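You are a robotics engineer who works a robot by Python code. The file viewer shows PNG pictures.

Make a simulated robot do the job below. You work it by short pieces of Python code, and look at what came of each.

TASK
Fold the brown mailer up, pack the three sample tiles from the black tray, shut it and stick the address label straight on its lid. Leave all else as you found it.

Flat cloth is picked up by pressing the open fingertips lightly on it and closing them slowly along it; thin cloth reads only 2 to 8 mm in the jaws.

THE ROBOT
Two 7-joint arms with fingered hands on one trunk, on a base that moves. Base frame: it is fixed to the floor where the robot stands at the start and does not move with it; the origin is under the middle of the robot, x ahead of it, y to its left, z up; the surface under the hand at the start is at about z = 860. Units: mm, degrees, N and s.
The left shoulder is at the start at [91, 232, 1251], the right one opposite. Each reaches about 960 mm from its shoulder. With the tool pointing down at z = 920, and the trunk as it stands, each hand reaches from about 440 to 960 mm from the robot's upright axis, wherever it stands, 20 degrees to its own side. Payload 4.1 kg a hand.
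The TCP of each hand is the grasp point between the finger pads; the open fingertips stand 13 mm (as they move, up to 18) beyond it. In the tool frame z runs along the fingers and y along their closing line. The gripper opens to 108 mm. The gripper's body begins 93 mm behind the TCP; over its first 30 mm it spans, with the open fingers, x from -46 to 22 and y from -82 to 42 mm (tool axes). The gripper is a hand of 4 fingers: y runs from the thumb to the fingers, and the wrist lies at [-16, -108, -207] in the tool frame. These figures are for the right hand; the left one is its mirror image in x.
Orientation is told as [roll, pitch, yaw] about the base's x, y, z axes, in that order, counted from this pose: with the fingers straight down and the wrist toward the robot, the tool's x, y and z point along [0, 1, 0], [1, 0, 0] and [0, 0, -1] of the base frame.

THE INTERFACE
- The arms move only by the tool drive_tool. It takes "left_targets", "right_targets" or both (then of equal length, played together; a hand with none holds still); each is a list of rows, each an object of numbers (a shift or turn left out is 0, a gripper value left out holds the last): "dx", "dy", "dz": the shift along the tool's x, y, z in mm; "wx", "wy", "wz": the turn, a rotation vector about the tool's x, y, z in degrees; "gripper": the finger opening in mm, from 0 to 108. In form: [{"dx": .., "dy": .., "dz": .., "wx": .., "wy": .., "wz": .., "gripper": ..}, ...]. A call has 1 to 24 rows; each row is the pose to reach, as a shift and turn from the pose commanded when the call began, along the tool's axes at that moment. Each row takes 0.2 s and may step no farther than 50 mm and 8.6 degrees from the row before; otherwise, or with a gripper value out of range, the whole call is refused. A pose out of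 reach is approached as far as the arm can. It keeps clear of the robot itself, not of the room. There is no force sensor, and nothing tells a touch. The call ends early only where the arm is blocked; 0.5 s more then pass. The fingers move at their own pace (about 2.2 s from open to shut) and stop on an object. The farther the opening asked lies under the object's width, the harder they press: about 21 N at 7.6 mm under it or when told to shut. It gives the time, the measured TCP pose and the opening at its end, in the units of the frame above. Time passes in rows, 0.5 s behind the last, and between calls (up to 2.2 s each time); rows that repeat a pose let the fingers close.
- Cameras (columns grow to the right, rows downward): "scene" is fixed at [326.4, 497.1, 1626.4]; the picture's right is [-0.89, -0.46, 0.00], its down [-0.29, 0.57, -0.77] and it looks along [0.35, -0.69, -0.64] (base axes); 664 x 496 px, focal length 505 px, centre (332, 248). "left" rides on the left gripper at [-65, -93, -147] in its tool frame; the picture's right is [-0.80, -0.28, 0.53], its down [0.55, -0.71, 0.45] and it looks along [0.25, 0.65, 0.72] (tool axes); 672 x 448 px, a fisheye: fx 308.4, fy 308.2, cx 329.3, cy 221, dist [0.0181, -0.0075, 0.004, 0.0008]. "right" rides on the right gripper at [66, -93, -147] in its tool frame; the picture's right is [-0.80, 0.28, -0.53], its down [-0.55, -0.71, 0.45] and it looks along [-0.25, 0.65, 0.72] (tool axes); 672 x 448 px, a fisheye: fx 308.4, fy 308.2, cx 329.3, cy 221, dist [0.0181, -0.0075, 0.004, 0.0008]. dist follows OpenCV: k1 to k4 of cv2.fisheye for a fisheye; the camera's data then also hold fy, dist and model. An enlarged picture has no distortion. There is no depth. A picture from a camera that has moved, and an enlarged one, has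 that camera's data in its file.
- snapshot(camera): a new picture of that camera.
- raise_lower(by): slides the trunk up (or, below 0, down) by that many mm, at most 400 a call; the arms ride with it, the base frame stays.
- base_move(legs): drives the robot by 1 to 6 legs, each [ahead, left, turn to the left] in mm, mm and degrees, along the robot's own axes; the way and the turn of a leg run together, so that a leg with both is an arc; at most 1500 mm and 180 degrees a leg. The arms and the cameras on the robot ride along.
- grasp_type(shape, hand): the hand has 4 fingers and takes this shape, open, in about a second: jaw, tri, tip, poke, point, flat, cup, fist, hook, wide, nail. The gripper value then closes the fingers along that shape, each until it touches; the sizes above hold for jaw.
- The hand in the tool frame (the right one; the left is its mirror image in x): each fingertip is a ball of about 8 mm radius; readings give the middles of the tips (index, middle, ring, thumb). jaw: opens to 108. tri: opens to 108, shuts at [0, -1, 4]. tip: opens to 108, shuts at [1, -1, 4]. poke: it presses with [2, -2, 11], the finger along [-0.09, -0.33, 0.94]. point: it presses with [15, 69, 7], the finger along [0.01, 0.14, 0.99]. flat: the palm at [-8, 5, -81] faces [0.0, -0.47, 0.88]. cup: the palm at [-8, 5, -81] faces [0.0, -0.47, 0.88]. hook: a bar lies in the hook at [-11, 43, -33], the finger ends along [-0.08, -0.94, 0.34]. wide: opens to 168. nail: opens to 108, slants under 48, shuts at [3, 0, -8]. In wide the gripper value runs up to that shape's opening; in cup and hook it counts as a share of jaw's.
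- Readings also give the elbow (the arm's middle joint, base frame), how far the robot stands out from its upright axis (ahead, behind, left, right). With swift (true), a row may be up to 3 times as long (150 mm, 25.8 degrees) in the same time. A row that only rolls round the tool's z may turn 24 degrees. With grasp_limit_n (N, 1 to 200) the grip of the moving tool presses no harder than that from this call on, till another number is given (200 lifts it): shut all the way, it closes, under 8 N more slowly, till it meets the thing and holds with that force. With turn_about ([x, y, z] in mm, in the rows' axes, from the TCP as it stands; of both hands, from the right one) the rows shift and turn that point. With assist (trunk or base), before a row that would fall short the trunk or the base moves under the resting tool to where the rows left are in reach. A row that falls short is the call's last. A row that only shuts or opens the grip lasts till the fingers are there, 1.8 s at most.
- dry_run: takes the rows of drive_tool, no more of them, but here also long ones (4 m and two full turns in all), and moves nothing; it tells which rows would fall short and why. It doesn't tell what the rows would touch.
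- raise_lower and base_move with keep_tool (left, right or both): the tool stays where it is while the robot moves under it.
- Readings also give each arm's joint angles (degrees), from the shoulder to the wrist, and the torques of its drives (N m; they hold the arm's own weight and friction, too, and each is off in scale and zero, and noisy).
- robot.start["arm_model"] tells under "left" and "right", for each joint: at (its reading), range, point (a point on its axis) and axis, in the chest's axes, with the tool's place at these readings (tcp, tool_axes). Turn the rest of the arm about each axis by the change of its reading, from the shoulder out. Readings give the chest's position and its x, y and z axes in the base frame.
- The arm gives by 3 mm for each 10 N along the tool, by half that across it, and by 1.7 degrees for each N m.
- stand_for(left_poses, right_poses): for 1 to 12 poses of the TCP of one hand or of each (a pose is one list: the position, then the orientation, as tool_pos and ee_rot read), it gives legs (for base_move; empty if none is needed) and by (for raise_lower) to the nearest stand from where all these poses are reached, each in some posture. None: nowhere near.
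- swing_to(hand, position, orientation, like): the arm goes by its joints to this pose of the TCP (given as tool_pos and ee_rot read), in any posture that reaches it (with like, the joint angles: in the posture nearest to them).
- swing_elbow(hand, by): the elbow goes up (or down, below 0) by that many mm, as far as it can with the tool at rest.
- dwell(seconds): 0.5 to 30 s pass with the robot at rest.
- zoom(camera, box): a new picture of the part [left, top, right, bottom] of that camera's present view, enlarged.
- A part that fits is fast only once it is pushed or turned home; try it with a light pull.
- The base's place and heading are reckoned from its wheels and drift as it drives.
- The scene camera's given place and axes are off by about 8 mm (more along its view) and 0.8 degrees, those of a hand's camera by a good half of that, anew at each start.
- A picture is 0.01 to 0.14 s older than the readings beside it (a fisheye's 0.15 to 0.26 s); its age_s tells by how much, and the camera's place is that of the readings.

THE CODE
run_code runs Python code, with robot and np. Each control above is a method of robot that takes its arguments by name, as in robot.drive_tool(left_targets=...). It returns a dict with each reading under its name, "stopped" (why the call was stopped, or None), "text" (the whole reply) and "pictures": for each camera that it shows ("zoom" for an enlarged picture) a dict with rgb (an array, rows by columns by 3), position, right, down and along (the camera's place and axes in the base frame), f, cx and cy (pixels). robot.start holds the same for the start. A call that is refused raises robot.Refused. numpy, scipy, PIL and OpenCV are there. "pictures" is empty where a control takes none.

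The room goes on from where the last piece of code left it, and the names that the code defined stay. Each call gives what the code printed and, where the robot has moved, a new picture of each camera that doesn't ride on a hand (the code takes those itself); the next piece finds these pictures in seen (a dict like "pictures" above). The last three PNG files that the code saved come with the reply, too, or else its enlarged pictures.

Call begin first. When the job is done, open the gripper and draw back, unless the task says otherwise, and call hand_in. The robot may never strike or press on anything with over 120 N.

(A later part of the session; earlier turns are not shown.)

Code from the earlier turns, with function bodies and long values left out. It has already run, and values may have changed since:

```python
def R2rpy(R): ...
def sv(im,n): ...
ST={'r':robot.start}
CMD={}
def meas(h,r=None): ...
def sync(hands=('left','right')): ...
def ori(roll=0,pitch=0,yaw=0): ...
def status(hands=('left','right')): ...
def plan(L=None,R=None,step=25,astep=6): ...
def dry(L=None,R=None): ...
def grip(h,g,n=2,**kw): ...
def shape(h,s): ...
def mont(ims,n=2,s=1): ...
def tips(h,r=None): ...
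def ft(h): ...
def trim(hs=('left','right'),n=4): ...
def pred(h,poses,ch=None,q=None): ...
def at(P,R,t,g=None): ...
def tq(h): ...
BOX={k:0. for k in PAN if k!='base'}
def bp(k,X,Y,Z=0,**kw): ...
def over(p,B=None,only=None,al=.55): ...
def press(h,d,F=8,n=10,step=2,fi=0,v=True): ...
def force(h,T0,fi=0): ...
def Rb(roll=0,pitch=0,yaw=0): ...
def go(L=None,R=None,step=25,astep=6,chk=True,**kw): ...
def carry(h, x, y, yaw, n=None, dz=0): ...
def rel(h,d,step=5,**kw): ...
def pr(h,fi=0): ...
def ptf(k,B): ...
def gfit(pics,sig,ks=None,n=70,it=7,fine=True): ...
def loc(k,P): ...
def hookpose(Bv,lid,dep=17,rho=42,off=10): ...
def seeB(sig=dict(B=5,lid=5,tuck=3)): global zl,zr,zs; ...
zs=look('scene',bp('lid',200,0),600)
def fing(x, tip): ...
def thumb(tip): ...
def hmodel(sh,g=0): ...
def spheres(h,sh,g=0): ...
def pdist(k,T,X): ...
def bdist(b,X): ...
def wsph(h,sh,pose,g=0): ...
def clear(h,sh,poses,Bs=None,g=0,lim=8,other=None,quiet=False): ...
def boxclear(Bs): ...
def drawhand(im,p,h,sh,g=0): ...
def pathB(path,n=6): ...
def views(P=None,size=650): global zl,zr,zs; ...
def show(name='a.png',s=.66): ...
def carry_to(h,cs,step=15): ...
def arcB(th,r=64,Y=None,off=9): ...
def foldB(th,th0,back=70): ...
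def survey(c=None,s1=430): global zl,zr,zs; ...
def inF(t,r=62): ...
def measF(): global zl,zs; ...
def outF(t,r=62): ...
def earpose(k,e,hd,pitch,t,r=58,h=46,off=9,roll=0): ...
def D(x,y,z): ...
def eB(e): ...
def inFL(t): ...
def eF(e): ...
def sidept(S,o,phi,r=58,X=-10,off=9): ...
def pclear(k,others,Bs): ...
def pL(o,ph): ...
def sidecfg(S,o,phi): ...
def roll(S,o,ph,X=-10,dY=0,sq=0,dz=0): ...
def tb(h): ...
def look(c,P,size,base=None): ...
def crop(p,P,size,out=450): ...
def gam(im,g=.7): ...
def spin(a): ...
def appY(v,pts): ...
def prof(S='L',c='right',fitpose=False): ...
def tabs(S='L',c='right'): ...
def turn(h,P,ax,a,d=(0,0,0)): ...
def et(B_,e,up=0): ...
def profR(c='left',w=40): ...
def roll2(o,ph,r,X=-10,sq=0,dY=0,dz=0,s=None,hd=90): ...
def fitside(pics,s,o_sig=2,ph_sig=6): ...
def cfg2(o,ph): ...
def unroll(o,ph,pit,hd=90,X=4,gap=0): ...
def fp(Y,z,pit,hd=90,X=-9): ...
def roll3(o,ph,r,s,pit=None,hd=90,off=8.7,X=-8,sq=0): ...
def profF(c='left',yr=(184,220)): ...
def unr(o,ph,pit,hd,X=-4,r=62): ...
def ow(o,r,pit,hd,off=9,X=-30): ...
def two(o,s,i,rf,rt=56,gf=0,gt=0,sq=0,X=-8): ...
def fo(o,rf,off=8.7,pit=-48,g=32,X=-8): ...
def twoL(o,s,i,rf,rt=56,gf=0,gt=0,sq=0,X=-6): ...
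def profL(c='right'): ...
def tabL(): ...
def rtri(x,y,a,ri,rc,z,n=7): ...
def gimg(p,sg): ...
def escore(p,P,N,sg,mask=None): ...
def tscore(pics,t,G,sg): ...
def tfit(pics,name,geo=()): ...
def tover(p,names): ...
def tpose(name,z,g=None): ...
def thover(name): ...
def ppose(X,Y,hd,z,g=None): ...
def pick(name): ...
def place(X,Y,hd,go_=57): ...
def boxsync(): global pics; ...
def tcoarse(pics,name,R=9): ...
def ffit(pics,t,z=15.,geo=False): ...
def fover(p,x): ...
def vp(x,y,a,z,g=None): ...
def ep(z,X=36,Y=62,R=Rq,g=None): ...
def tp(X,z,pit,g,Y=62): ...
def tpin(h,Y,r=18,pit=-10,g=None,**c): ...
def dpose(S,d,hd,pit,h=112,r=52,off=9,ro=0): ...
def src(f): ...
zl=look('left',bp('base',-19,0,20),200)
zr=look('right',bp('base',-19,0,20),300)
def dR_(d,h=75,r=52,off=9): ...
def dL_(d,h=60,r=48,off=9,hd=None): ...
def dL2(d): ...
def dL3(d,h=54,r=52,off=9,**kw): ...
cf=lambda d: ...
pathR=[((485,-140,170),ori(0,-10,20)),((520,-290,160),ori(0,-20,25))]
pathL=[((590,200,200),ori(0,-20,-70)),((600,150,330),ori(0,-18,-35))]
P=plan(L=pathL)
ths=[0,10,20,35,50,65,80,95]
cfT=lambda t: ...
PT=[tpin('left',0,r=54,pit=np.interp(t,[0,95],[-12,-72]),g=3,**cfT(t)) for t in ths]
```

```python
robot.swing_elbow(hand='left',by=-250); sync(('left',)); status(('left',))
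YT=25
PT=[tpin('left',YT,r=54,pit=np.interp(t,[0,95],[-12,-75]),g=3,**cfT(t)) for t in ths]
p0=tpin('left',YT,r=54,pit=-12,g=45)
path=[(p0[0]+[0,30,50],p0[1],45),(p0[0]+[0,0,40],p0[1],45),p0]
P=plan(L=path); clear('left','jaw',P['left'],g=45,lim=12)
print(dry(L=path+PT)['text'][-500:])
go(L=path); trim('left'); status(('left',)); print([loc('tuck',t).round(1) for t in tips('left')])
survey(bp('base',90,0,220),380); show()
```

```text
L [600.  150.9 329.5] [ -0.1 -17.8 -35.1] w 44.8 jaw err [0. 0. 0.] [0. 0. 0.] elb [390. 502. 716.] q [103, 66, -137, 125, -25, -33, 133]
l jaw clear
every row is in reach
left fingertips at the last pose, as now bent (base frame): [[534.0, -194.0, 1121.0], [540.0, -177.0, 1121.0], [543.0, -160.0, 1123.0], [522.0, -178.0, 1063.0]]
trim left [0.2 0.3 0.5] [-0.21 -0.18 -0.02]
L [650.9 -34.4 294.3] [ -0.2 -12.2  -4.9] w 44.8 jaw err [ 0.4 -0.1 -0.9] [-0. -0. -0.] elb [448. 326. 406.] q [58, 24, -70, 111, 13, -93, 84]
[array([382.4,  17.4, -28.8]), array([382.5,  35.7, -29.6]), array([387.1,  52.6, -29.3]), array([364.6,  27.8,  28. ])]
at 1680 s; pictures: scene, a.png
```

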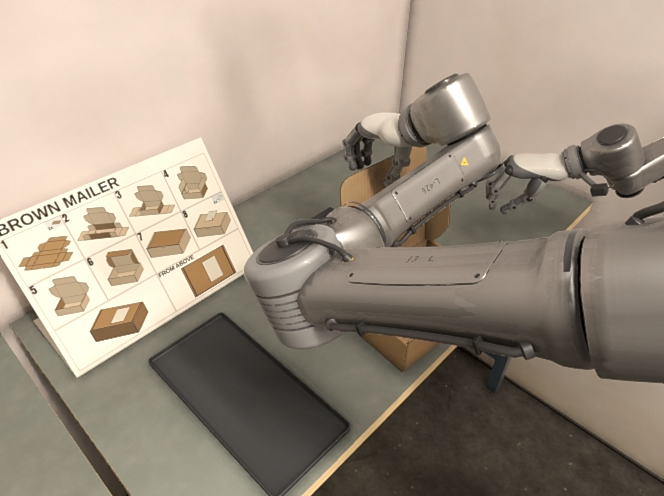

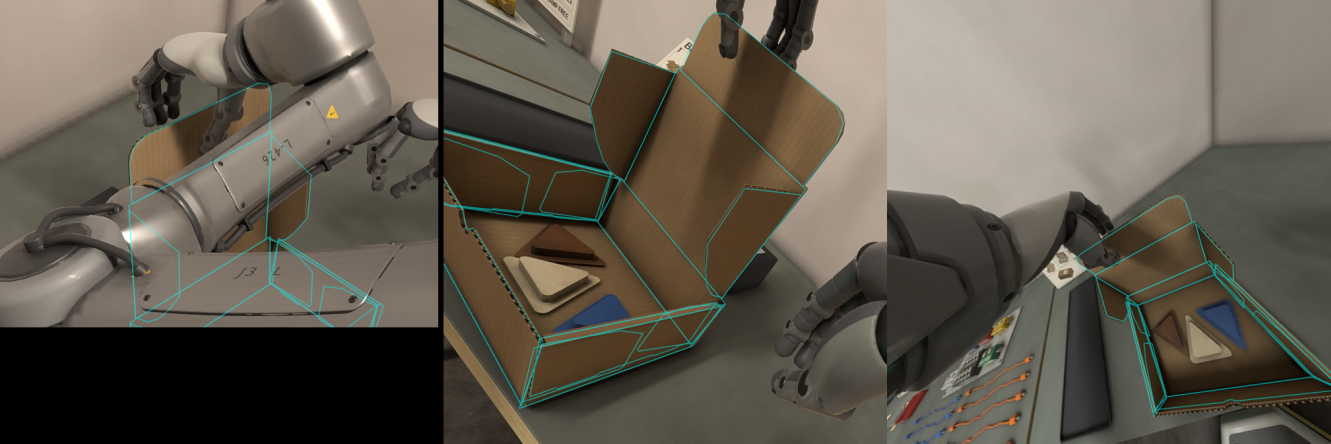

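```python
rr=51
go(L=[tpin('left',YT,r=rr,pit=-12,g=45)]); grip('left',0,n=3); print(ft('left'),ST['r']['left_opening'] if 'left_opening' in ST['r'] else '')
T0L=tq('left')
def pT(t,lid,B,r=rr): return tpin('left',YT,r=r,pit=np.interp(t,[0,95],[-14,-75]),g=0,tuck=t,lid=lid,B=B)
for t,l,b in [(5,6,84),(12,9,86),(20,9,86),(28,9,86),(36,8,86)]:
    go(L=[pT(t,l,b)],step=6); print(t,force('left',T0L).round(1),(meas('left')[0]-CMD['left'][0]).round(1))
BOX.update(tuck=25,lid=10,B=87)
survey(bp('base',70,0,180),420)
gfit([zs,zr,zl],dict(lid=5,B=3,tuck=10,x=2,y=2,yaw=1))
print([loc('tuck',t).round(1) for t in tips('left')]); show()
```

```text
[[ -9.3   2.8   3.9]
 [ 10.1   4.1   3.5]
 [ 27.7   4.9   1.5]
 [ -1.5 -10.    3.2]] 
5 [2.9 0.3 0.1] [0.2 0.1 0. ]
12 [ 5.3 -2.4  1.6] [-0.2  0.5  1.6]
20 [ 4.4 -1.4  4.4] [-0.3  0.4  2.3]
28 [ 7.2 -4.   8.3] [-2.1 -0.3  4.8]
36 [ 4.8 -0.3 13.9] [-3.5 -0.4  7.3]
fit {'lid': 15.0, 'B': 86.2, 'tuck': 6.6, 'x': 532.0, 'y': -48.8, 'yaw': -4.0} 1107
[array([372.9,  15.7,  -3.5]), array([371.9,  33.9,  -3.8]), array([376.2,  50.4,  -3.2]), array([368.8,  22.1,   9.1])]
at 1690 s; pictures: scene, a.png
```

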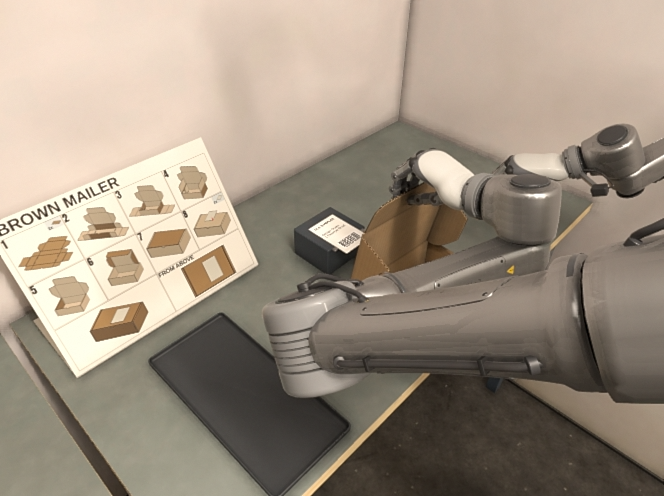

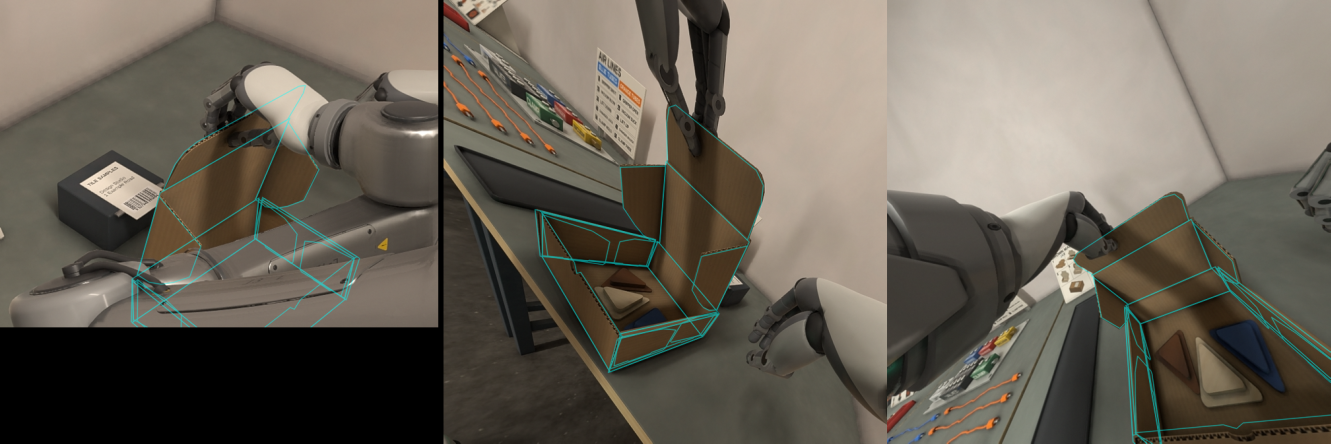

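```python
Pp=CMD['left'][0]+CMD['left'][1]@np.array([0,0,4.])
Yax=bp('base',0,1,0)-bp('base',0,0,0)
go(L=[turn('left',Pp,Yax,-18)],astep=3); status(('left',)); print(force('left',T0L).round(1), ft('left').round(0).tolist())
hng=bp('lid',159.7,YT,0); u=(hng-Pp)/np.linalg.norm(hng-Pp)
for k in range(4):
    rel('left',u*2.5); print(k,force('left',T0L).round(1),(meas('left')[0]-CMD['left'][0]).round(1))
survey(bp('base',70,0,180),420)
gfit([zs,zr,zl],dict(lid=5,B=3,tuck=12))
print([loc('tuck',t).round(1) for t in tips('left')]); show()
```

```text
L [571.  -28.1 282.4] [  0.5 -54.7  -5.4] w 0.0 jaw err [-2.2 -0.2  2.4] [ 0.   0.4 -0.1] elb [403. 340. 345.] q [50, 23, -97, 109, -45, -100, 102]
[ 7.7 -3.5  5.5] [[-7.0, 4.0, 4.0], [11.0, 4.0, 4.0], [27.0, 4.0, 0.0], [-1.0, -10.0, 3.0]]
0 [ 7.2 -4.1  8.9] [-2.3  1.1  2.6]
1 [ 5.  -0.3 12. ] [-3.2  2.   5.5]
2 [ 5.5 -1.6 12.5] [-3.   0.7  6.2]
3 [ 6.  -0.2 13.7] [-2.   0.8  5.4]
fit {'lid': 24.1, 'B': 75.1, 'tuck': 27.3} 542
[array([371.4,  17.7,  -0.6]), array([371.3,  34.5,  -0.5]), array([374.9,  51.4,   0.7]), array([369.6,  23.3,  12.8])]
at 1695 s; pictures: scene, a.png
```

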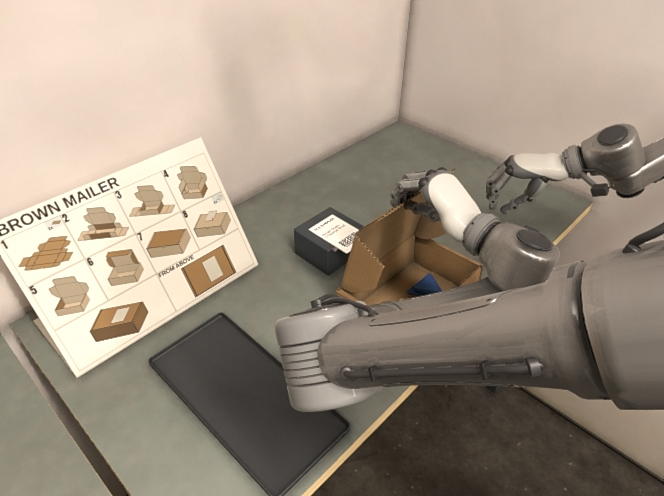

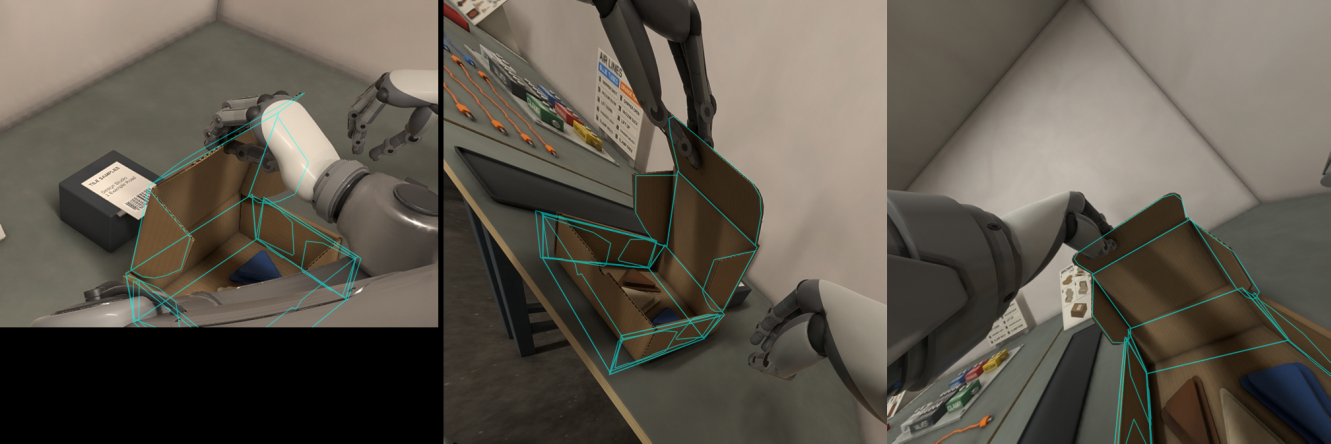

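```python
for k in range(5):
    rel('left',-u*2.5); print(k,force('left',T0L).round(1),(meas('left')[0]-CMD['left'][0]).round(1))
BOX.update(tuck=12,lid=16,B=86)
survey(bp('base',40,0,120),480)
gfit([zs,zr,zl],dict(lid=5,B=3,tuck=8,x=4,y=3,yaw=1.5))
print([loc('tuck',t).round(1) for t in tips('left')]); show()
```

```text
0 [ 6.1 -1.9 11.4] [-2.  -0.5  4.3]
1 [ 9.7 -1.6  7.4] [-1.7  1.6  2.3]
2 [ 8.9 -2.6  4.8] [ 0.3 -0.1  1.8]
3 [10.  -2.9  3.3] [-0.  -0.5  0.8]
4 [ 8.8 -2.3  0.8] [-0.   0.1  0.5]
fit {'lid': 12.9, 'B': 87.9, 'tuck': 22.4, 'x': 552.2, 'y': -54.0, 'yaw': 0.0} 1221
[array([374.8,  18.5,  -1.9]), array([375.5,  34.7,  -2.8]), array([377. ,  52.8,  -1.8]), array([371.7,  24.8,  11.5])]
at 1699 s; pictures: scene, a.png
```

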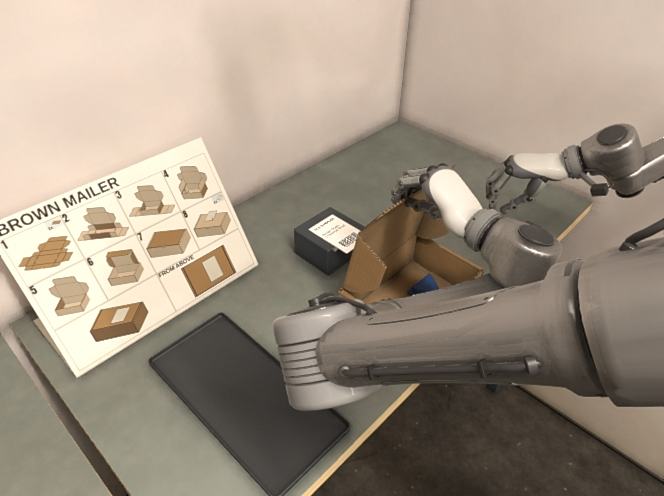

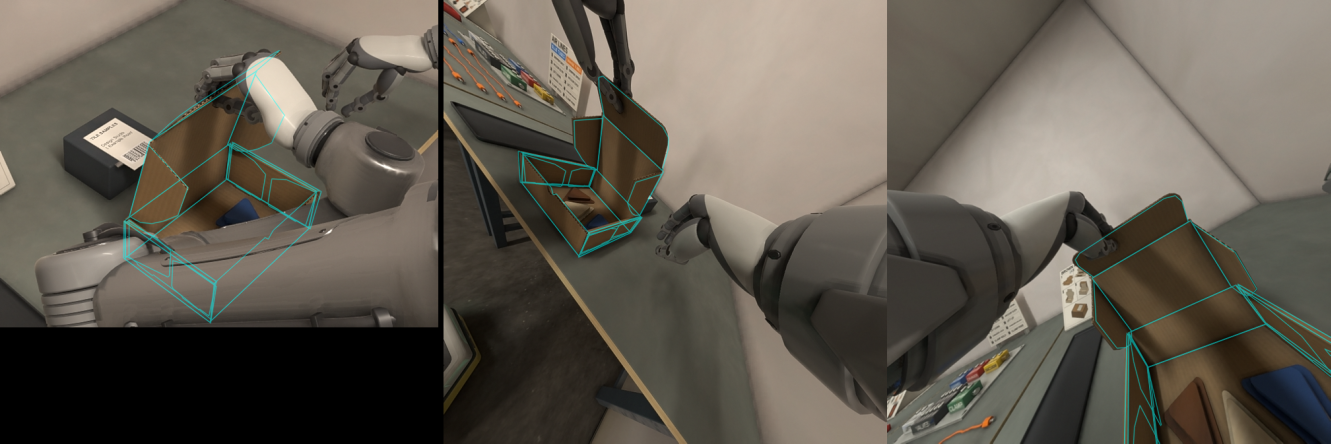

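```python
gfit([zs,zr,zl],dict(lid=2,B=2,tuck=3,x=2,y=2,yaw=.7,F=2,dR=2,dL=2))
ths=[22,35,50,65,80,95]
cfT=lambda t: dict(tuck=t,lid=12,B=83)
PT=[tpin('left',YT,r=53,pit=np.interp(t,[22,95],[-54,-78]),g=0,**cfT(t)) for t in ths]
for X_,hd,pit in [(-50,90,-25),(-55,90,-40),(-60,90,-30)]:
    PW=at(bp('base',X_,-121,58),Rb(0,pit,hd),(0,0,4),10)
    print(X_,hd,pit); pred('right',[PW]); clear('right','jaw',[PW]*2,[cfT(22),dict(lid=25,B=88,tuck=95)],g=10,lim=14)
    clear('left','jaw',PT,[cfT(t) for t in ths],g=0,lim=14,other=wsph('right','jaw',PW,10))
show()
```

```text
fit {'lid': 10.4, 'B': 89.8, 'tuck': 23.4, 'x': 553.0, 'y': -50.9, 'yaw': 0.5, 'F': 91.2, 'dR': 92.7, 'dL': 96.8} 1301
-50 90 -25
r [ 504. -174.   63.] [  0. -25.  91.] e 0.0 q [35, 56, -81, 78, -21, 45, 54] m 66 elb [ 286. -500.  397.] wr [ 522. -359.  204.]
r jaw oR/t3 -5@0; eFR/t3 -1@0; iR/r3 -0@0; sR/m2 0@0; sR/i2 0@0; sR/r2 0@0; iR/r2 0@0; iR/i2 0@0; iR/m2 0@0; sR/r3 1@0; sR/i3 1@0; sR/m3 1@0; iR/i3 1@0; iR/m3 1@0; iR/t3 1@0; eFR/r3 1@0; dR/r1 2@1; eFR/i3 3@0; eFR/m3 3@0; eFR/i2 4@0; eFR/m2 4@0; oR/r3 5@0; oR/r2 6@0; oR/i2 6@0; oR/m2 6@0; dR/r2 6@1; oR/i3 6@0; oR/m3 6@0; eFR/r2 7@0; dR/palm 10@1; dR/m1 10@1; F/i2 10@0; F/i3 10@0; oR/t2 11@0; sR/t3 11@0; sR/t2 13@0
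l jaw tuck/r3 -5@0; tuck/m2 -5@0; tuck/r2 -5@0; tuck/i2 -5@0; tuck/i3 -5@0; tuck/m3 -5@0; tuck/t3 -4@5; tuck/t2 1@5
-55 90 -40
r [ 499. -175.   62.] [ -0. -40.  91.] e 0.0 q [29, 51, -76, 68, -11, 61, 43] m 54 elb [ 268. -482.  358.] wr [ 517. -391.  151.]
r jaw oR/t3 -6@0; sR/i2 -6@0; sR/r2 -6@0; sR/m2 -6@0; iR/r2 -6@0; iR/i2 -6@0; iR/m2 -6@0; sR/r3 -5@0; sR/i3 -5@0; sR/m3 -5@0; iR/r3 -5@0; iR/i3 -5@0; iR/m3 -5@0; eFR/t3 -2@0; eFR/r3 -2@0; eFR/i3 -2@0; eFR/m3 -1@0; iR/t3 -1@0; eFR/i2 -0@0; oR/r2 -0@0; oR/i2 -0@0; oR/m2 -0@0; oR/r3 0@0; oR/i3 0@0; oR/m3 0@0; eFR/m2 1@0; eFR/r2 3@0; F/i2 5@0; F/i3 6@0
l jaw tuck/r3 -5@0; tuck/m2 -5@0; tuck/r2 -5@0; tuck/i2 -5@0; tuck/i3 -5@0; tuck/m3 -5@0; tuck/t3 -4@5; tuck/t2 1@5
-60 90 -30
r [ 494. -174.   62.] [  0. -30.  91.] e 0.0 q [32, 55, -78, 77, -18, 49, 50] m 66 elb [ 272. -500.  384.] wr [ 512. -372.  188.]
r jaw oR/t3 -5@0; sR/i2 -2@0; sR/r2 -2@0; sR/m2 -2@0; iR/r2 -2@0; iR/i2 -2@0; iR/m2 -2@0; sR/r3 -1@0; sR/i3 -1@0; sR/m3 -1@0; iR/r3 -1@0; iR/i3 -1@0; iR/m3 -1@0; eFR/t3 -1@0; eFR/r3 0@0; F/i2 0@0; iR/t3 0@0; F/i3 1@0; eFR/i3 1@0; eFR/m3 1@0; eFR/i2 2@0; eFR/m2 3@0; oR/r2 4@0; oR/i2 4@0; oR/m2 4@0; eFR/r2 4@0; oR/r3 4@0; oR/i3 4@0; oR/m3 4@0; oR/t2 12@0; dR/r1 13@1; sR/t3 13@0
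l jaw tuck/r3 -5@0; tuck/m2 -5@0; tuck/r2 -5@0; tuck/i2 -5@0; tuck/i3 -5@0; tuck/m3 -5@0; tuck/t3 -4@5; tuck/t2 1@5
at 1699 s; pictures: a.png
```

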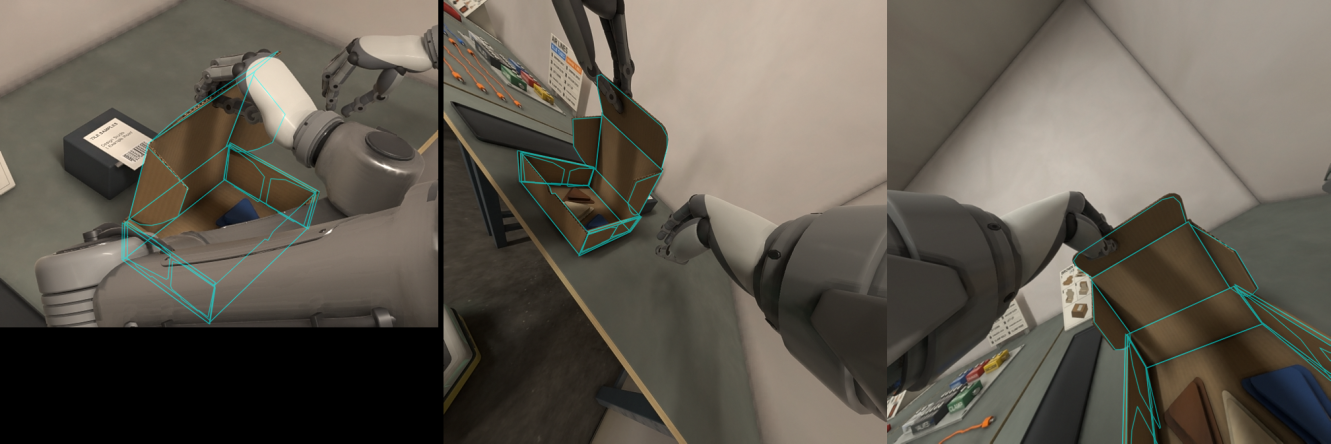

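```python
PW=at(bp('base',-50,-121.5,62),Rb(0,-20,90),(0,0,4),44)
path=[(PW[0]+[-10,-70,90],ori(0,-20,60),44),(PW[0]+[0,-8,60],PW[1],44),PW]
P=plan(R=path); clear('right','jaw',P['right'],g=44,lim=12,other=wsph('left','jaw',meas('left'),0)); pred('right',path)
go(R=path); trim('right'); status(('right',)); print([loc('base',t).round(1) for t in tips('right')])
survey(bp('base',-20,-80,70),300); show()
```

```text
r jaw dR/r1 2@11; dR/r2 5@11; dR/palm 5@14; dR/r3 9@10; F/i3 11@14
r [ 494. -244.  157.] [  0. -20.  60.] e 0.0 q [23, 77, -70, 110, -12, 12, 61] m 34 elb [ 189. -578.  482.] wr [ 422. -402.  314.]
r [ 504. -182.  127.] [ -0. -20.  91.] e 0.0 q [39, 63, -79, 89, -30, 41, 68] m 55 elb [ 286. -527.  447.] wr [ 522. -355.  284.]
r [ 504. -174.   67.] [ -0. -20.  91.] e 0.0 q [38, 57, -83, 82, -26, 40, 60] m 62 elb [ 294. -504.  413.] wr [ 522. -347.  224.]
trim right [-1.6 -1.4 -0.2] [ 0.2  -0.09  0.11]
R [ 503.  -175.9   66.8] [ -0.1 -20.2  90.7] w 41.8 jaw err [ 0.4 -0.3  0.3] [ 0. -0.  0.] elb [ 256. -496.  366.] q [26, 53, -62, 79, -47, 49, 72]
[array([-59.1, -95.9,  71.3]), array([-41.5, -95.9,  72.2]), array([-23.7, -95.9,  75.2]), array([ -49.3, -152.3,   52.8])]
at 1706 s; pictures: scene, a.png
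```

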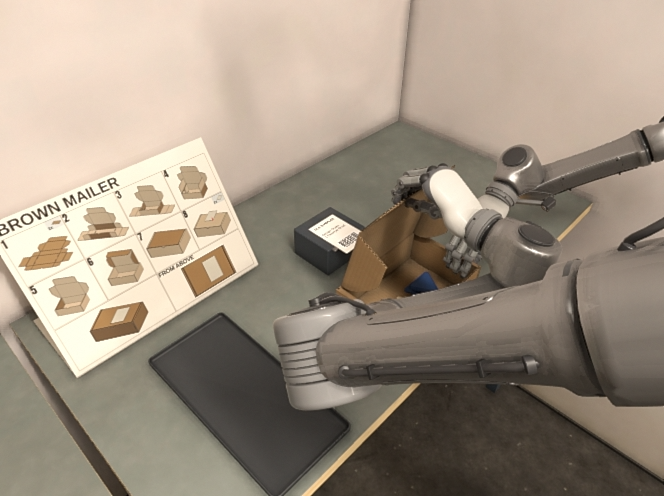

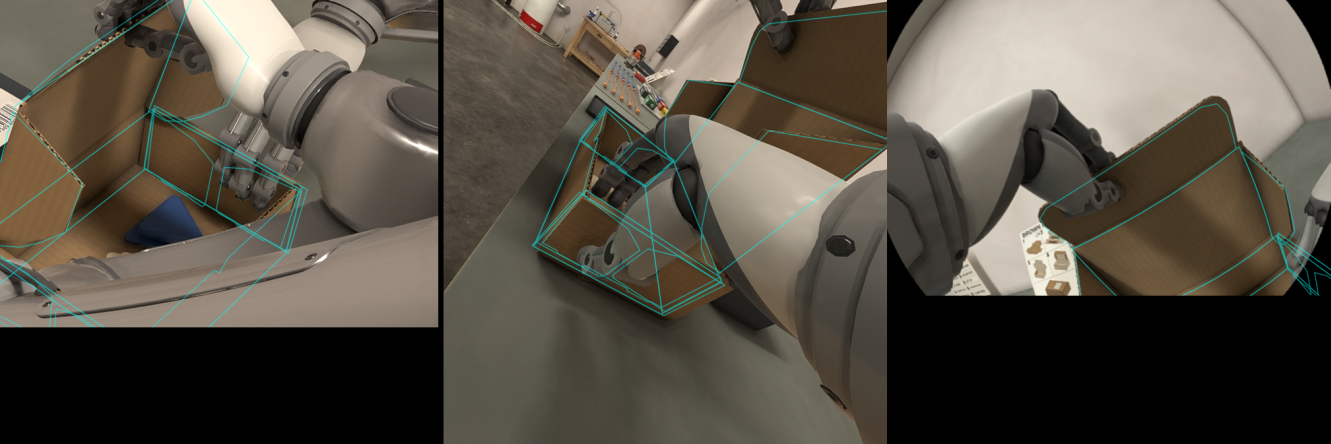

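```python
gfit([zs,zr,zl],dict(lid=3,B=3,tuck=4,x=4,y=3,yaw=1.5,F=2,dR=2))
sv(mont([over(zs),over(zr)],2,1),'a.png'); sv(gam(zr['rgb']) if False else zr['rgb'],'b.png')
print([loc('base',t).round(1) for t in tips('right')],[loc('tuck',t).round(1) for t in tips('left')])
```

```text
fit {'lid': 13.2, 'B': 88.9, 'tuck': 24.5, 'x': 557.2, 'y': -52.3, 'yaw': 1.3, 'F': 88.3, 'dR': 92.0} 666
[array([-64.4, -93.6,  71.3]), array([-46.8, -93.9,  72.2]), array([-29. , -94.1,  75.2]), array([ -55.4, -150.2,   52.8])] [array([374.7,  16.4,  -5.9]), array([374.9,  33. ,  -6.3]), array([377.4,  51.7,  -7.2]), array([371.2,  24.1,   8.1])]
at 1706 s; pictures: a.png, b.png
```

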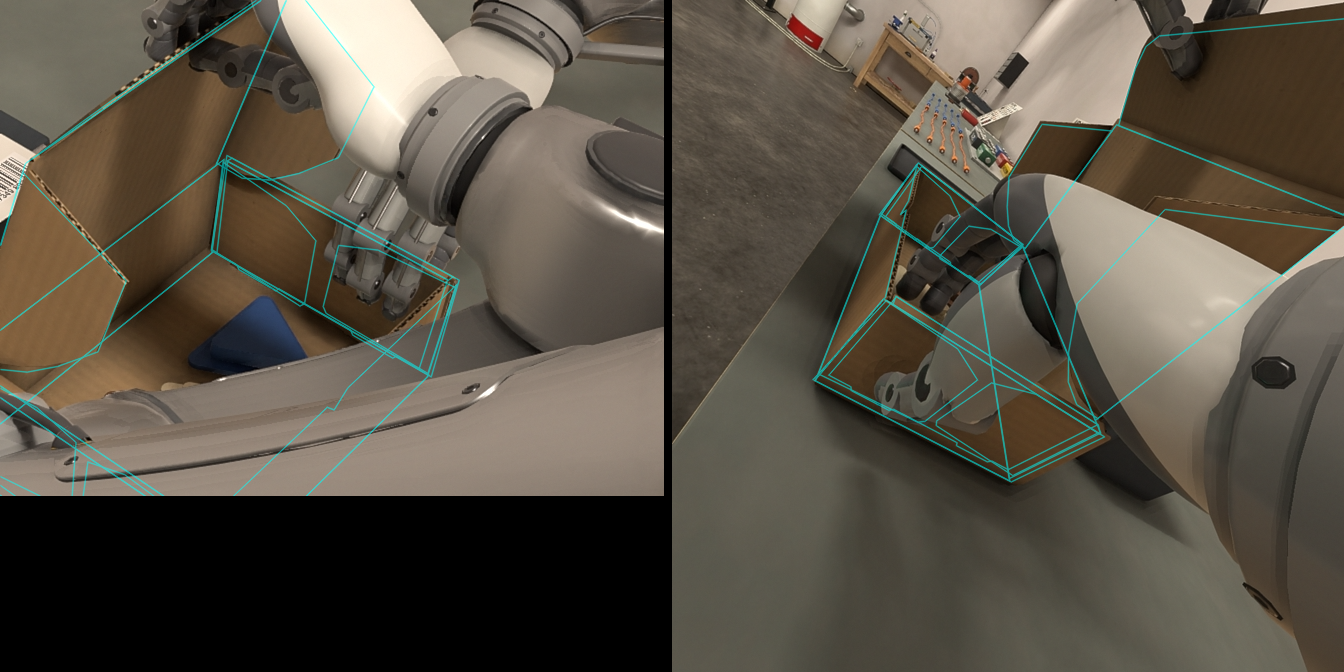

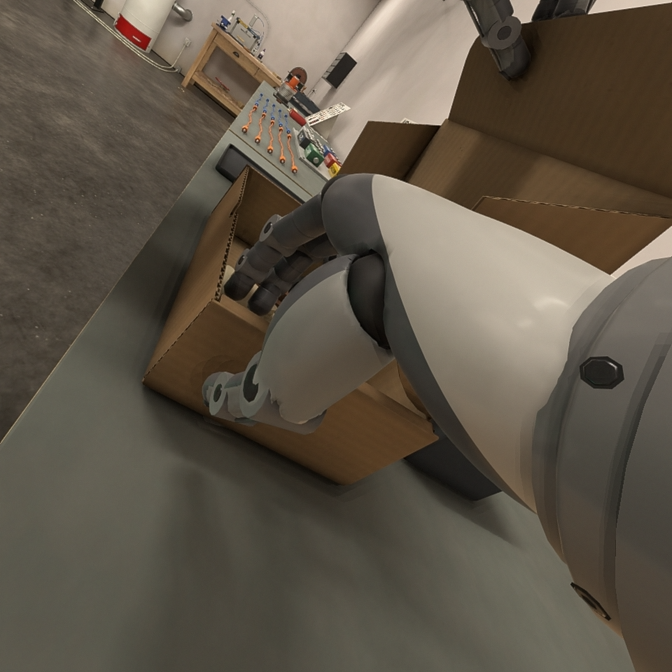

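```python
rel('right',[3,1.5,-3])
grip('right',0,n=4,grasp_limit_n=12); print(ft('right').round(0).tolist())
T0R=tq('right')
press('right',[0,0,-1],F=8,n=7,step=1.5,fi=1)
survey(bp('base',20,-60,110),380)
gfit([zs,zr,zl],dict(lid=3,B=3,tuck=4,x=3,y=3,yaw=1.2,F=2,dR=2)); show()
print([loc('base',t).round(1) for t in tips('right')],[loc('tuck',t).round(1) for t in tips('left')])
```

```text
[[9.0, 6.0, 4.0], [-9.0, 7.0, 4.0], [-27.0, 8.0, 0.0], [0.0, -16.0, 3.0]]
0 tip [ 516.9 -165.2   61.7] [-10.    7.1   4.1] F [ 0.5 -0.9  4.4] e [1.4 0.7 1.1]
1 tip [ 517.1 -165.3   61.6] [-10.    7.1   4.1] F [-1.7 -3.4  8.7] e [1.6 0.6 2.5]
fit {'lid': 11.4, 'B': 91.4, 'tuck': 21.9, 'x': 562.1, 'y': -52.2, 'yaw': 0.7, 'F': 88.9, 'dR': 91.6} 986
[array([ -65.3, -113.2,   59.1]), array([ -46.4, -112.6,   60.6]), array([ -29.2, -113. ,   64.7]), array([ -57.3, -133.8,   53.6])] [array([375.4,  11.5,  -3.2]), array([375.4,  32.7,  -4.1]), array([378.3,  50.7,  -5.6]), array([371.2,  23.6,  10.1])]
at 1711 s; pictures: scene, a.png
```

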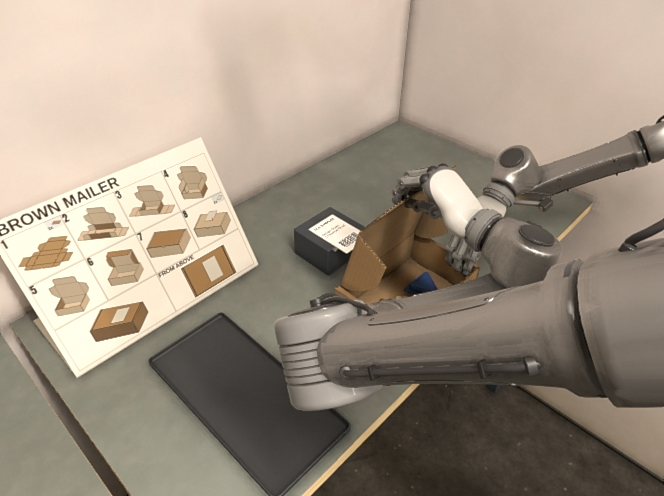

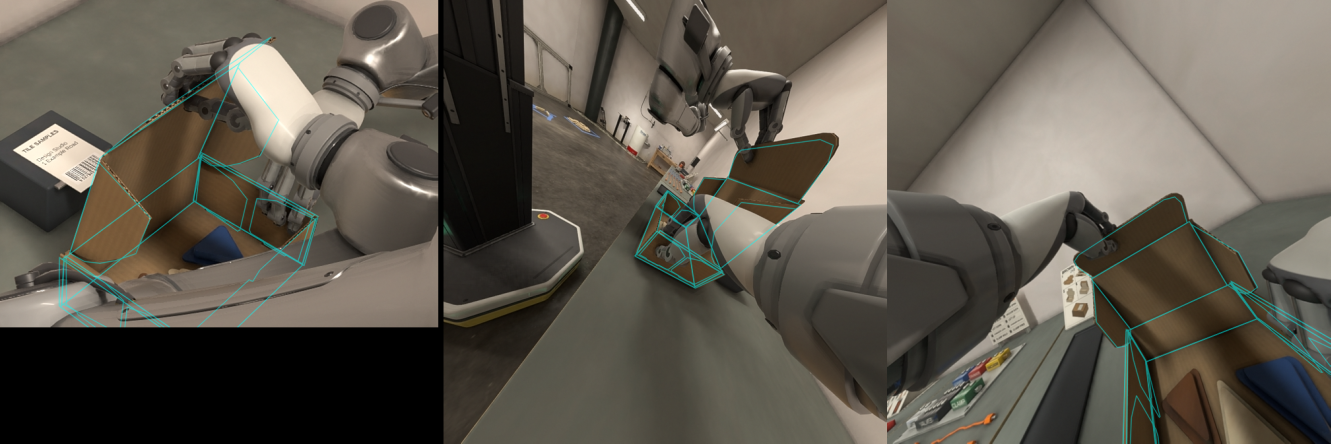

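```python
Pp=CMD['left'][0]+CMD['left'][1]@np.array([0,0,4.]); lp=loc('tuck',Pp); print(lp.round(1), R2rpy(CMD['left'][1]).round(1))
def pT2(t,lid,B,pit): return at(bp('tuck',*lp,tuck=t,lid=lid,B=B),ori(0,pit,-4),(0,0,4),0)
T0L=tq('left')
for t,l,b,pit in [(32,11,89,-56),(42,11,88,-59),(52,11,87,-62),(62,11,86,-66)]:
    go(L=[pT2(t,l,b,pit)],step=4); print(t,force('left',T0L).round(1),(meas('left')[0]-CMD['left'][0]).round(1),'R',force('right',T0R).round(1))
BOX.update(tuck=55,B=85)
survey(bp('base',40,-20,150),420)
gfit([zs,zr,zl],dict(lid=5,B=4,tuck=10,x=3,y=2,yaw=1)); show()
print([loc('tuck',t).round(1) for t in tips('left')])
```

```text
[373.5  23.9  -0.9] [  0.5 -55.1  -5.3]
32 [-0.1  0.3  1.3] [-1.3  0.5  1. ] R [ 0.9 -2.6  6.1]
42 [-0.8  1.   6.9] [-3.  -0.5  2.7] R [ 0.5 -2.3  5.6]
52 [-1.2  1.1 11. ] [-1.1  0.5  5.2] R [ 1.  -2.1  5.4]
62 [-0.5 -1.7  9. ] [-0.2  1.4  3.2] R [ 1.  -1.5  5.2]
fit {'lid': 10.9, 'B': 87.8, 'tuck': 53.2, 'x': 562.4, 'y': -51.2, 'yaw': 0.5} 1091
[array([370.1,  17. ,  -3.9]), array([369.2,  35.6,  -5.2]), array([372.2,  51.7,  -5.8]), array([369.2,  23.8,   9.5])]
at 1715 s; pictures: scene, a.png
```

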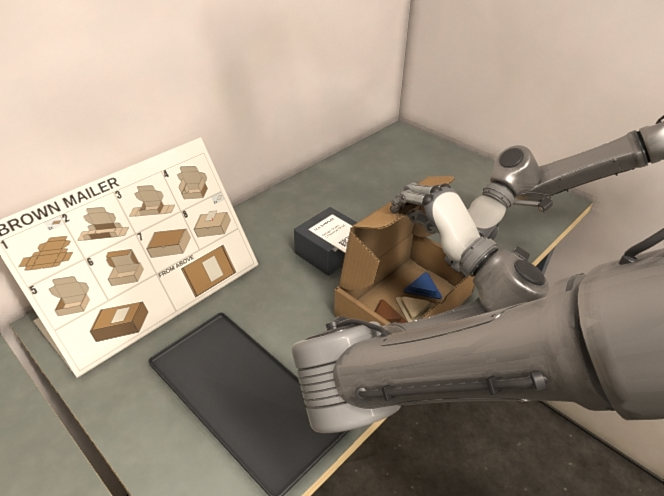

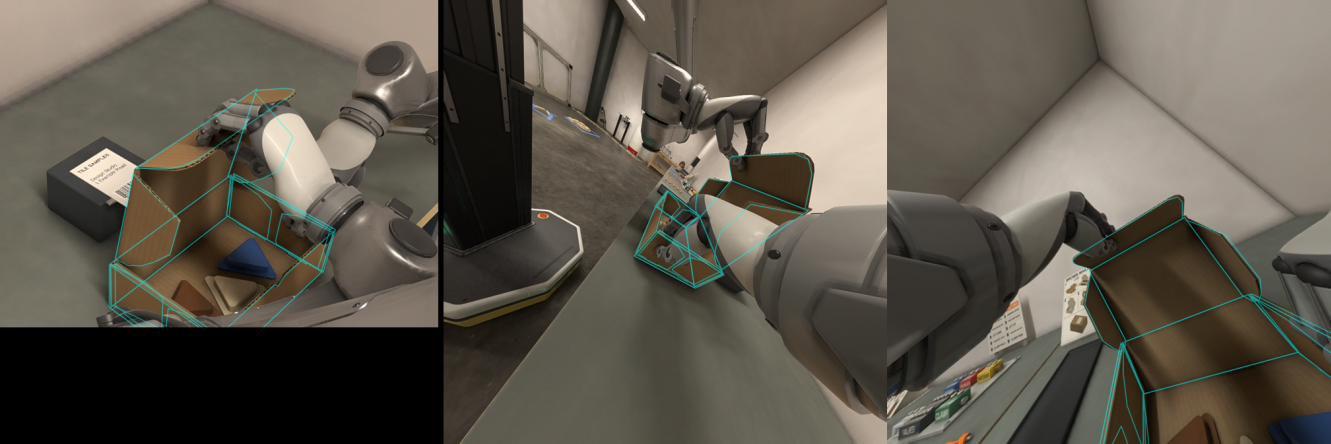

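```python
for t,l,b,pit in [(70,11,87,-70),(80,11,87,-75),(90,10,87,-80),(98,10,87,-84)]:
    go(L=[pT2(t,l,b,pit)],step=4); print(t,force('left',T0L).round(1),(meas('left')[0]-CMD['left'][0]).round(1),'R',force('right',T0R).round(1))
BOX.update(tuck=90,B=87)
survey(bp('base',40,-20,150),420)
gfit([zs,zr,zl],dict(lid=4,B=3,tuck=8,x=2,y=2,yaw=1)); show()
print([loc('tuck',t).round(1) for t in tips('left')]); status()
```

```text
70 [ 1.5 -0.8  8.4] [-2.6  0.4  2.9] R [ 1.2 -0.3  5.1]
80 [ 0.9 -2.   8.9] [-2.   0.3  2.6] R [ 0.7 -1.   6.4]
90 [-0.1  0.6  9.1] [-2.7 -0.7  1.5] R [ 1.9 -0.7  4.6]
98 [-1.3  4.4 12.2] [-0.8 -0.2  4.7] R [ 0.9 -1.8  5.8]
fit {'lid': 9.3, 'B': 88.7, 'tuck': 93.5, 'x': 562.4, 'y': -51.3, 'yaw': 0.6} 1074
[array([368.2,  14.2,  -4.7]), array([367.6,  33.4,  -5.6]), array([368.9,  51. ,  -5.9]), array([371.6,  22.8,   8.3])]
L [570.9 -27.1 229.9] [ -2.8 -84.5  -1.3] w 0.0 jaw err [-0.8 -0.2  4.7] [-0.3 -0.5 -0.1] elb [347. 308. 284.] q [39, 16, -96, 76, -80, -100, 120]
R [ 507.4 -172.6   62.4] [ -0.2 -19.9  90.6] w 5.8 jaw err [1.8 1.5 1.9] [-0.3 -0.1 -0.1] elb [ 259. -492.  363.] q [27, 52, -62, 78, -47, 49, 72]
at 1720 s; pictures: scene, a.png
```

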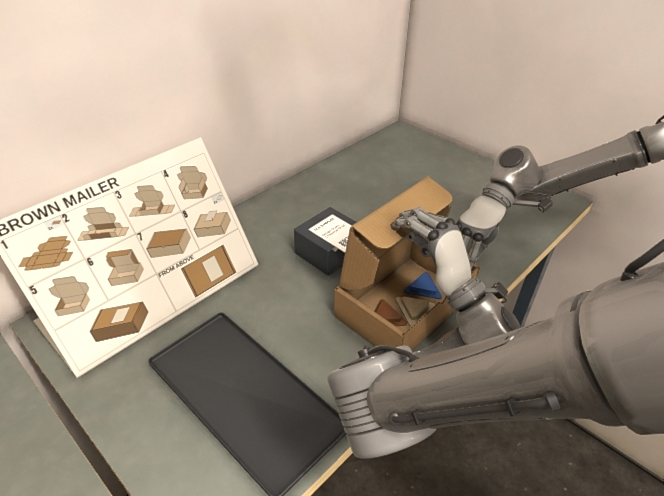

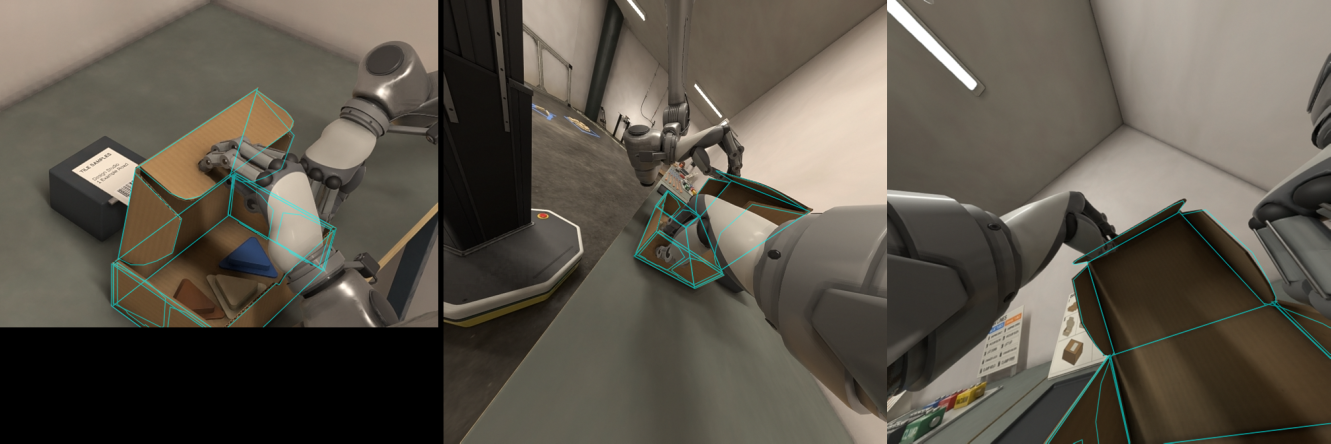

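```python
go(L=[pT2(85,9,86,-78),pT2(74,7,84,-72),pT2(64,6,83,-66)],step=5)
grip('left',45,n=3)
BOX.update(tuck=63,lid=6,B=83)
p,R=CMD['left'][:2]
go(L=[(p-R[:,2]*60,R,45),(p-R[:,2]*70+[0,130,30],ori(0,-40,-40),45)],step=15)
survey(bp('base',40,0,150),420)
gfit([zs,zr,zl],dict(lid=4,B=3,tuck=8,x=2,y=2,yaw=1,dL=2,dR=2,F=2)); show(); status()
```

```text
fit {'lid': 3.5, 'B': 85.3, 'tuck': 61.0, 'x': 558.5, 'y': -53.7, 'yaw': 0.7, 'dL': 97.3, 'dR': 95.8, 'F': 91.4} 1420
L [541.1 108.2 324.7] [ -0.1 -39.9 -39.9] w 45.9 jaw err [0.5 0.4 0.7] [0.  0.1 0. ] elb [323. 574. 514.] q [52, 69, -92, 131, -46, -42, 114]
R [ 507.  -172.6   62.3] [ -0.1 -19.8  90.7] w 4.7 jaw err [1.4 1.5 1.8] [-0.4 -0.   0. ] elb [ 257. -494.  365.] q [27, 53, -62, 78, -47, 49, 72]
at 1730 s; pictures: scene, a.png
```

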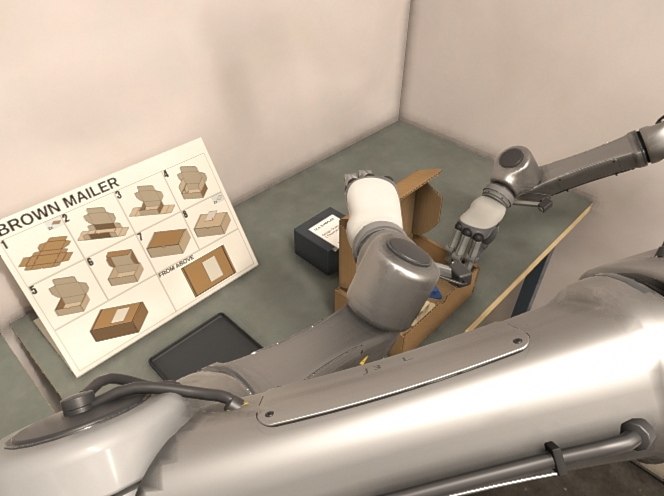

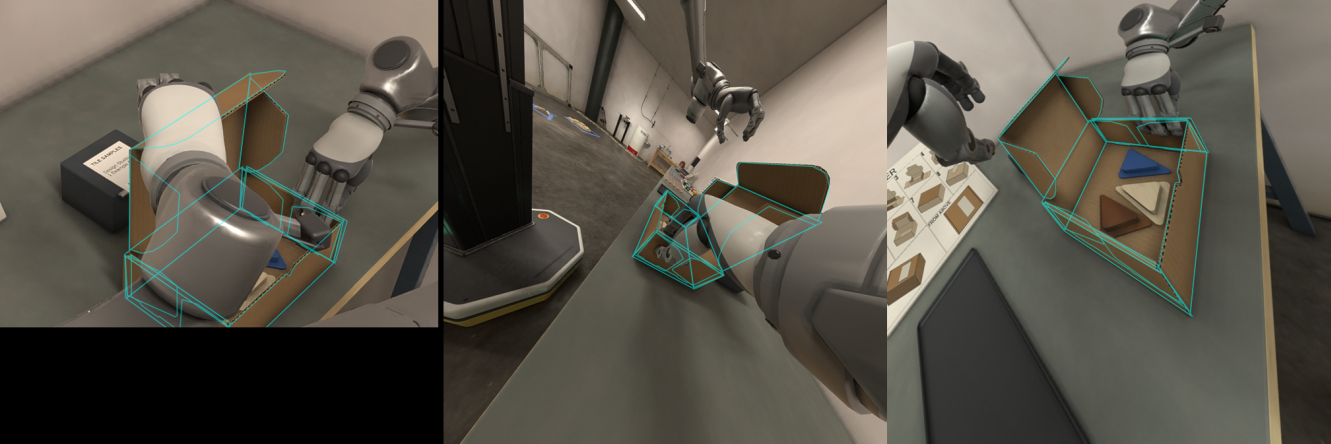

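```python
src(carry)
go(L=[((560,300,250),ori(0,-25,-60),45)])
rel('right',[0,0,2.5],step=2)
tgt=[(535,0,0),(530,66,0)]
boxclear(pathB([(BOX['x'],BOX['y'],BOX['yaw'])]+tgt))
carry_to('right',tgt,step=10)
survey(bp('base',20,0,100),440)
gfit([zs,zr,zl],dict(lid=3,B=3,tuck=3,x=4,y=4,yaw=3,F=2)); show(); status()
```

```text
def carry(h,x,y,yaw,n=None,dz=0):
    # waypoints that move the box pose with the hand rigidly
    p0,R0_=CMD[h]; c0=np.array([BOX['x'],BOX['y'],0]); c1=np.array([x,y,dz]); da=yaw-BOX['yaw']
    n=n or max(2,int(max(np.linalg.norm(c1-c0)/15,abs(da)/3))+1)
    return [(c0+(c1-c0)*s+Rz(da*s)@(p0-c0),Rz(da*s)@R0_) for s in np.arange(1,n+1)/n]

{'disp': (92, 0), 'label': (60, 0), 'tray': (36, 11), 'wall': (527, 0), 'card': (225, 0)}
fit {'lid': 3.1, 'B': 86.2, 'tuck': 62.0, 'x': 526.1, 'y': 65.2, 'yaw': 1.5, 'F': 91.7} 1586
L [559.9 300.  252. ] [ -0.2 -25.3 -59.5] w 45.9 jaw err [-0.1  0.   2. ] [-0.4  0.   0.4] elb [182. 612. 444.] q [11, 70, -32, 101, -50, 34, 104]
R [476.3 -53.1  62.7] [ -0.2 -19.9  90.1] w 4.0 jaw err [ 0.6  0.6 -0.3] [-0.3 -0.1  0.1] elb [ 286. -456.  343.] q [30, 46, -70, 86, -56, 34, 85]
at 1740 s; pictures: scene, a.png
```

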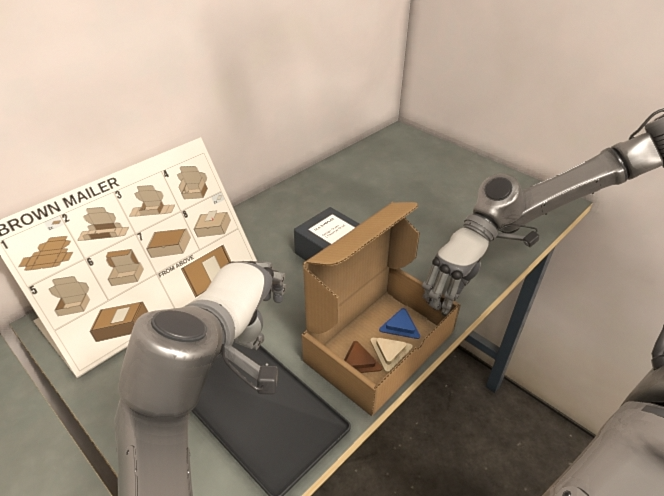

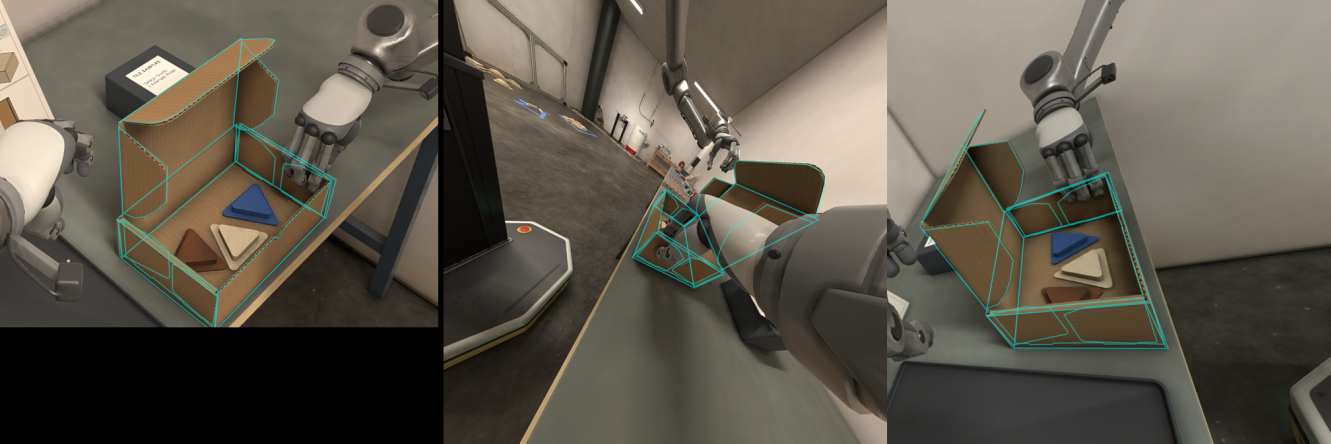

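```python
grip('right',40,n=3,grasp_limit_n=200); rel('right',[-3,-4,70],step=15)
go(R=[((470,-150,170),ori(0,-25,70),40)])
status()
survey(bp('base',0,0,50),380)
gfit([zs,zr,zl],dict(lid=2,B=2,tuck=2,x=3,y=3,yaw=1,F=2,dL=2,dR=2)); show()
a=look('left',bp('base',0,-117,15),200); b=look('right',bp('base',0,117,15),200); c_=look('scene',bp('base',0,-117,15),200)
sv(mont([gam(x_['rgb']) for x_ in (a,b,c_) if x_ is not None],3,.66),'b.png')
```

```text
L [560.1 299.8 251.5] [ -0.2 -25.2 -59.5] w 45.9 jaw err [ 0.1 -0.2  1.5] [-0.3  0.1  0.4] elb [180. 609. 440.] q [11, 70, -32, 101, -50, 34, 104]
R [ 471.6 -150.8  169. ] [ -0.2 -24.7  70.1] w 39.7 jaw err [ 1.6 -0.8 -1. ] [-0.3 -0.1 -0. ] elb [ 195. -553.  417.] q [18, 66, -57, 108, -48, 21, 91]
fit {'lid': 2.9, 'B': 86.8, 'tuck': 63.6, 'x': 524.4, 'y': 65.1, 'yaw': 2.6, 'F': 91.3, 'dL': 94.6, 'dR': 95.9} 1593
at 1746 s; pictures: scene, a.png, b.png
```

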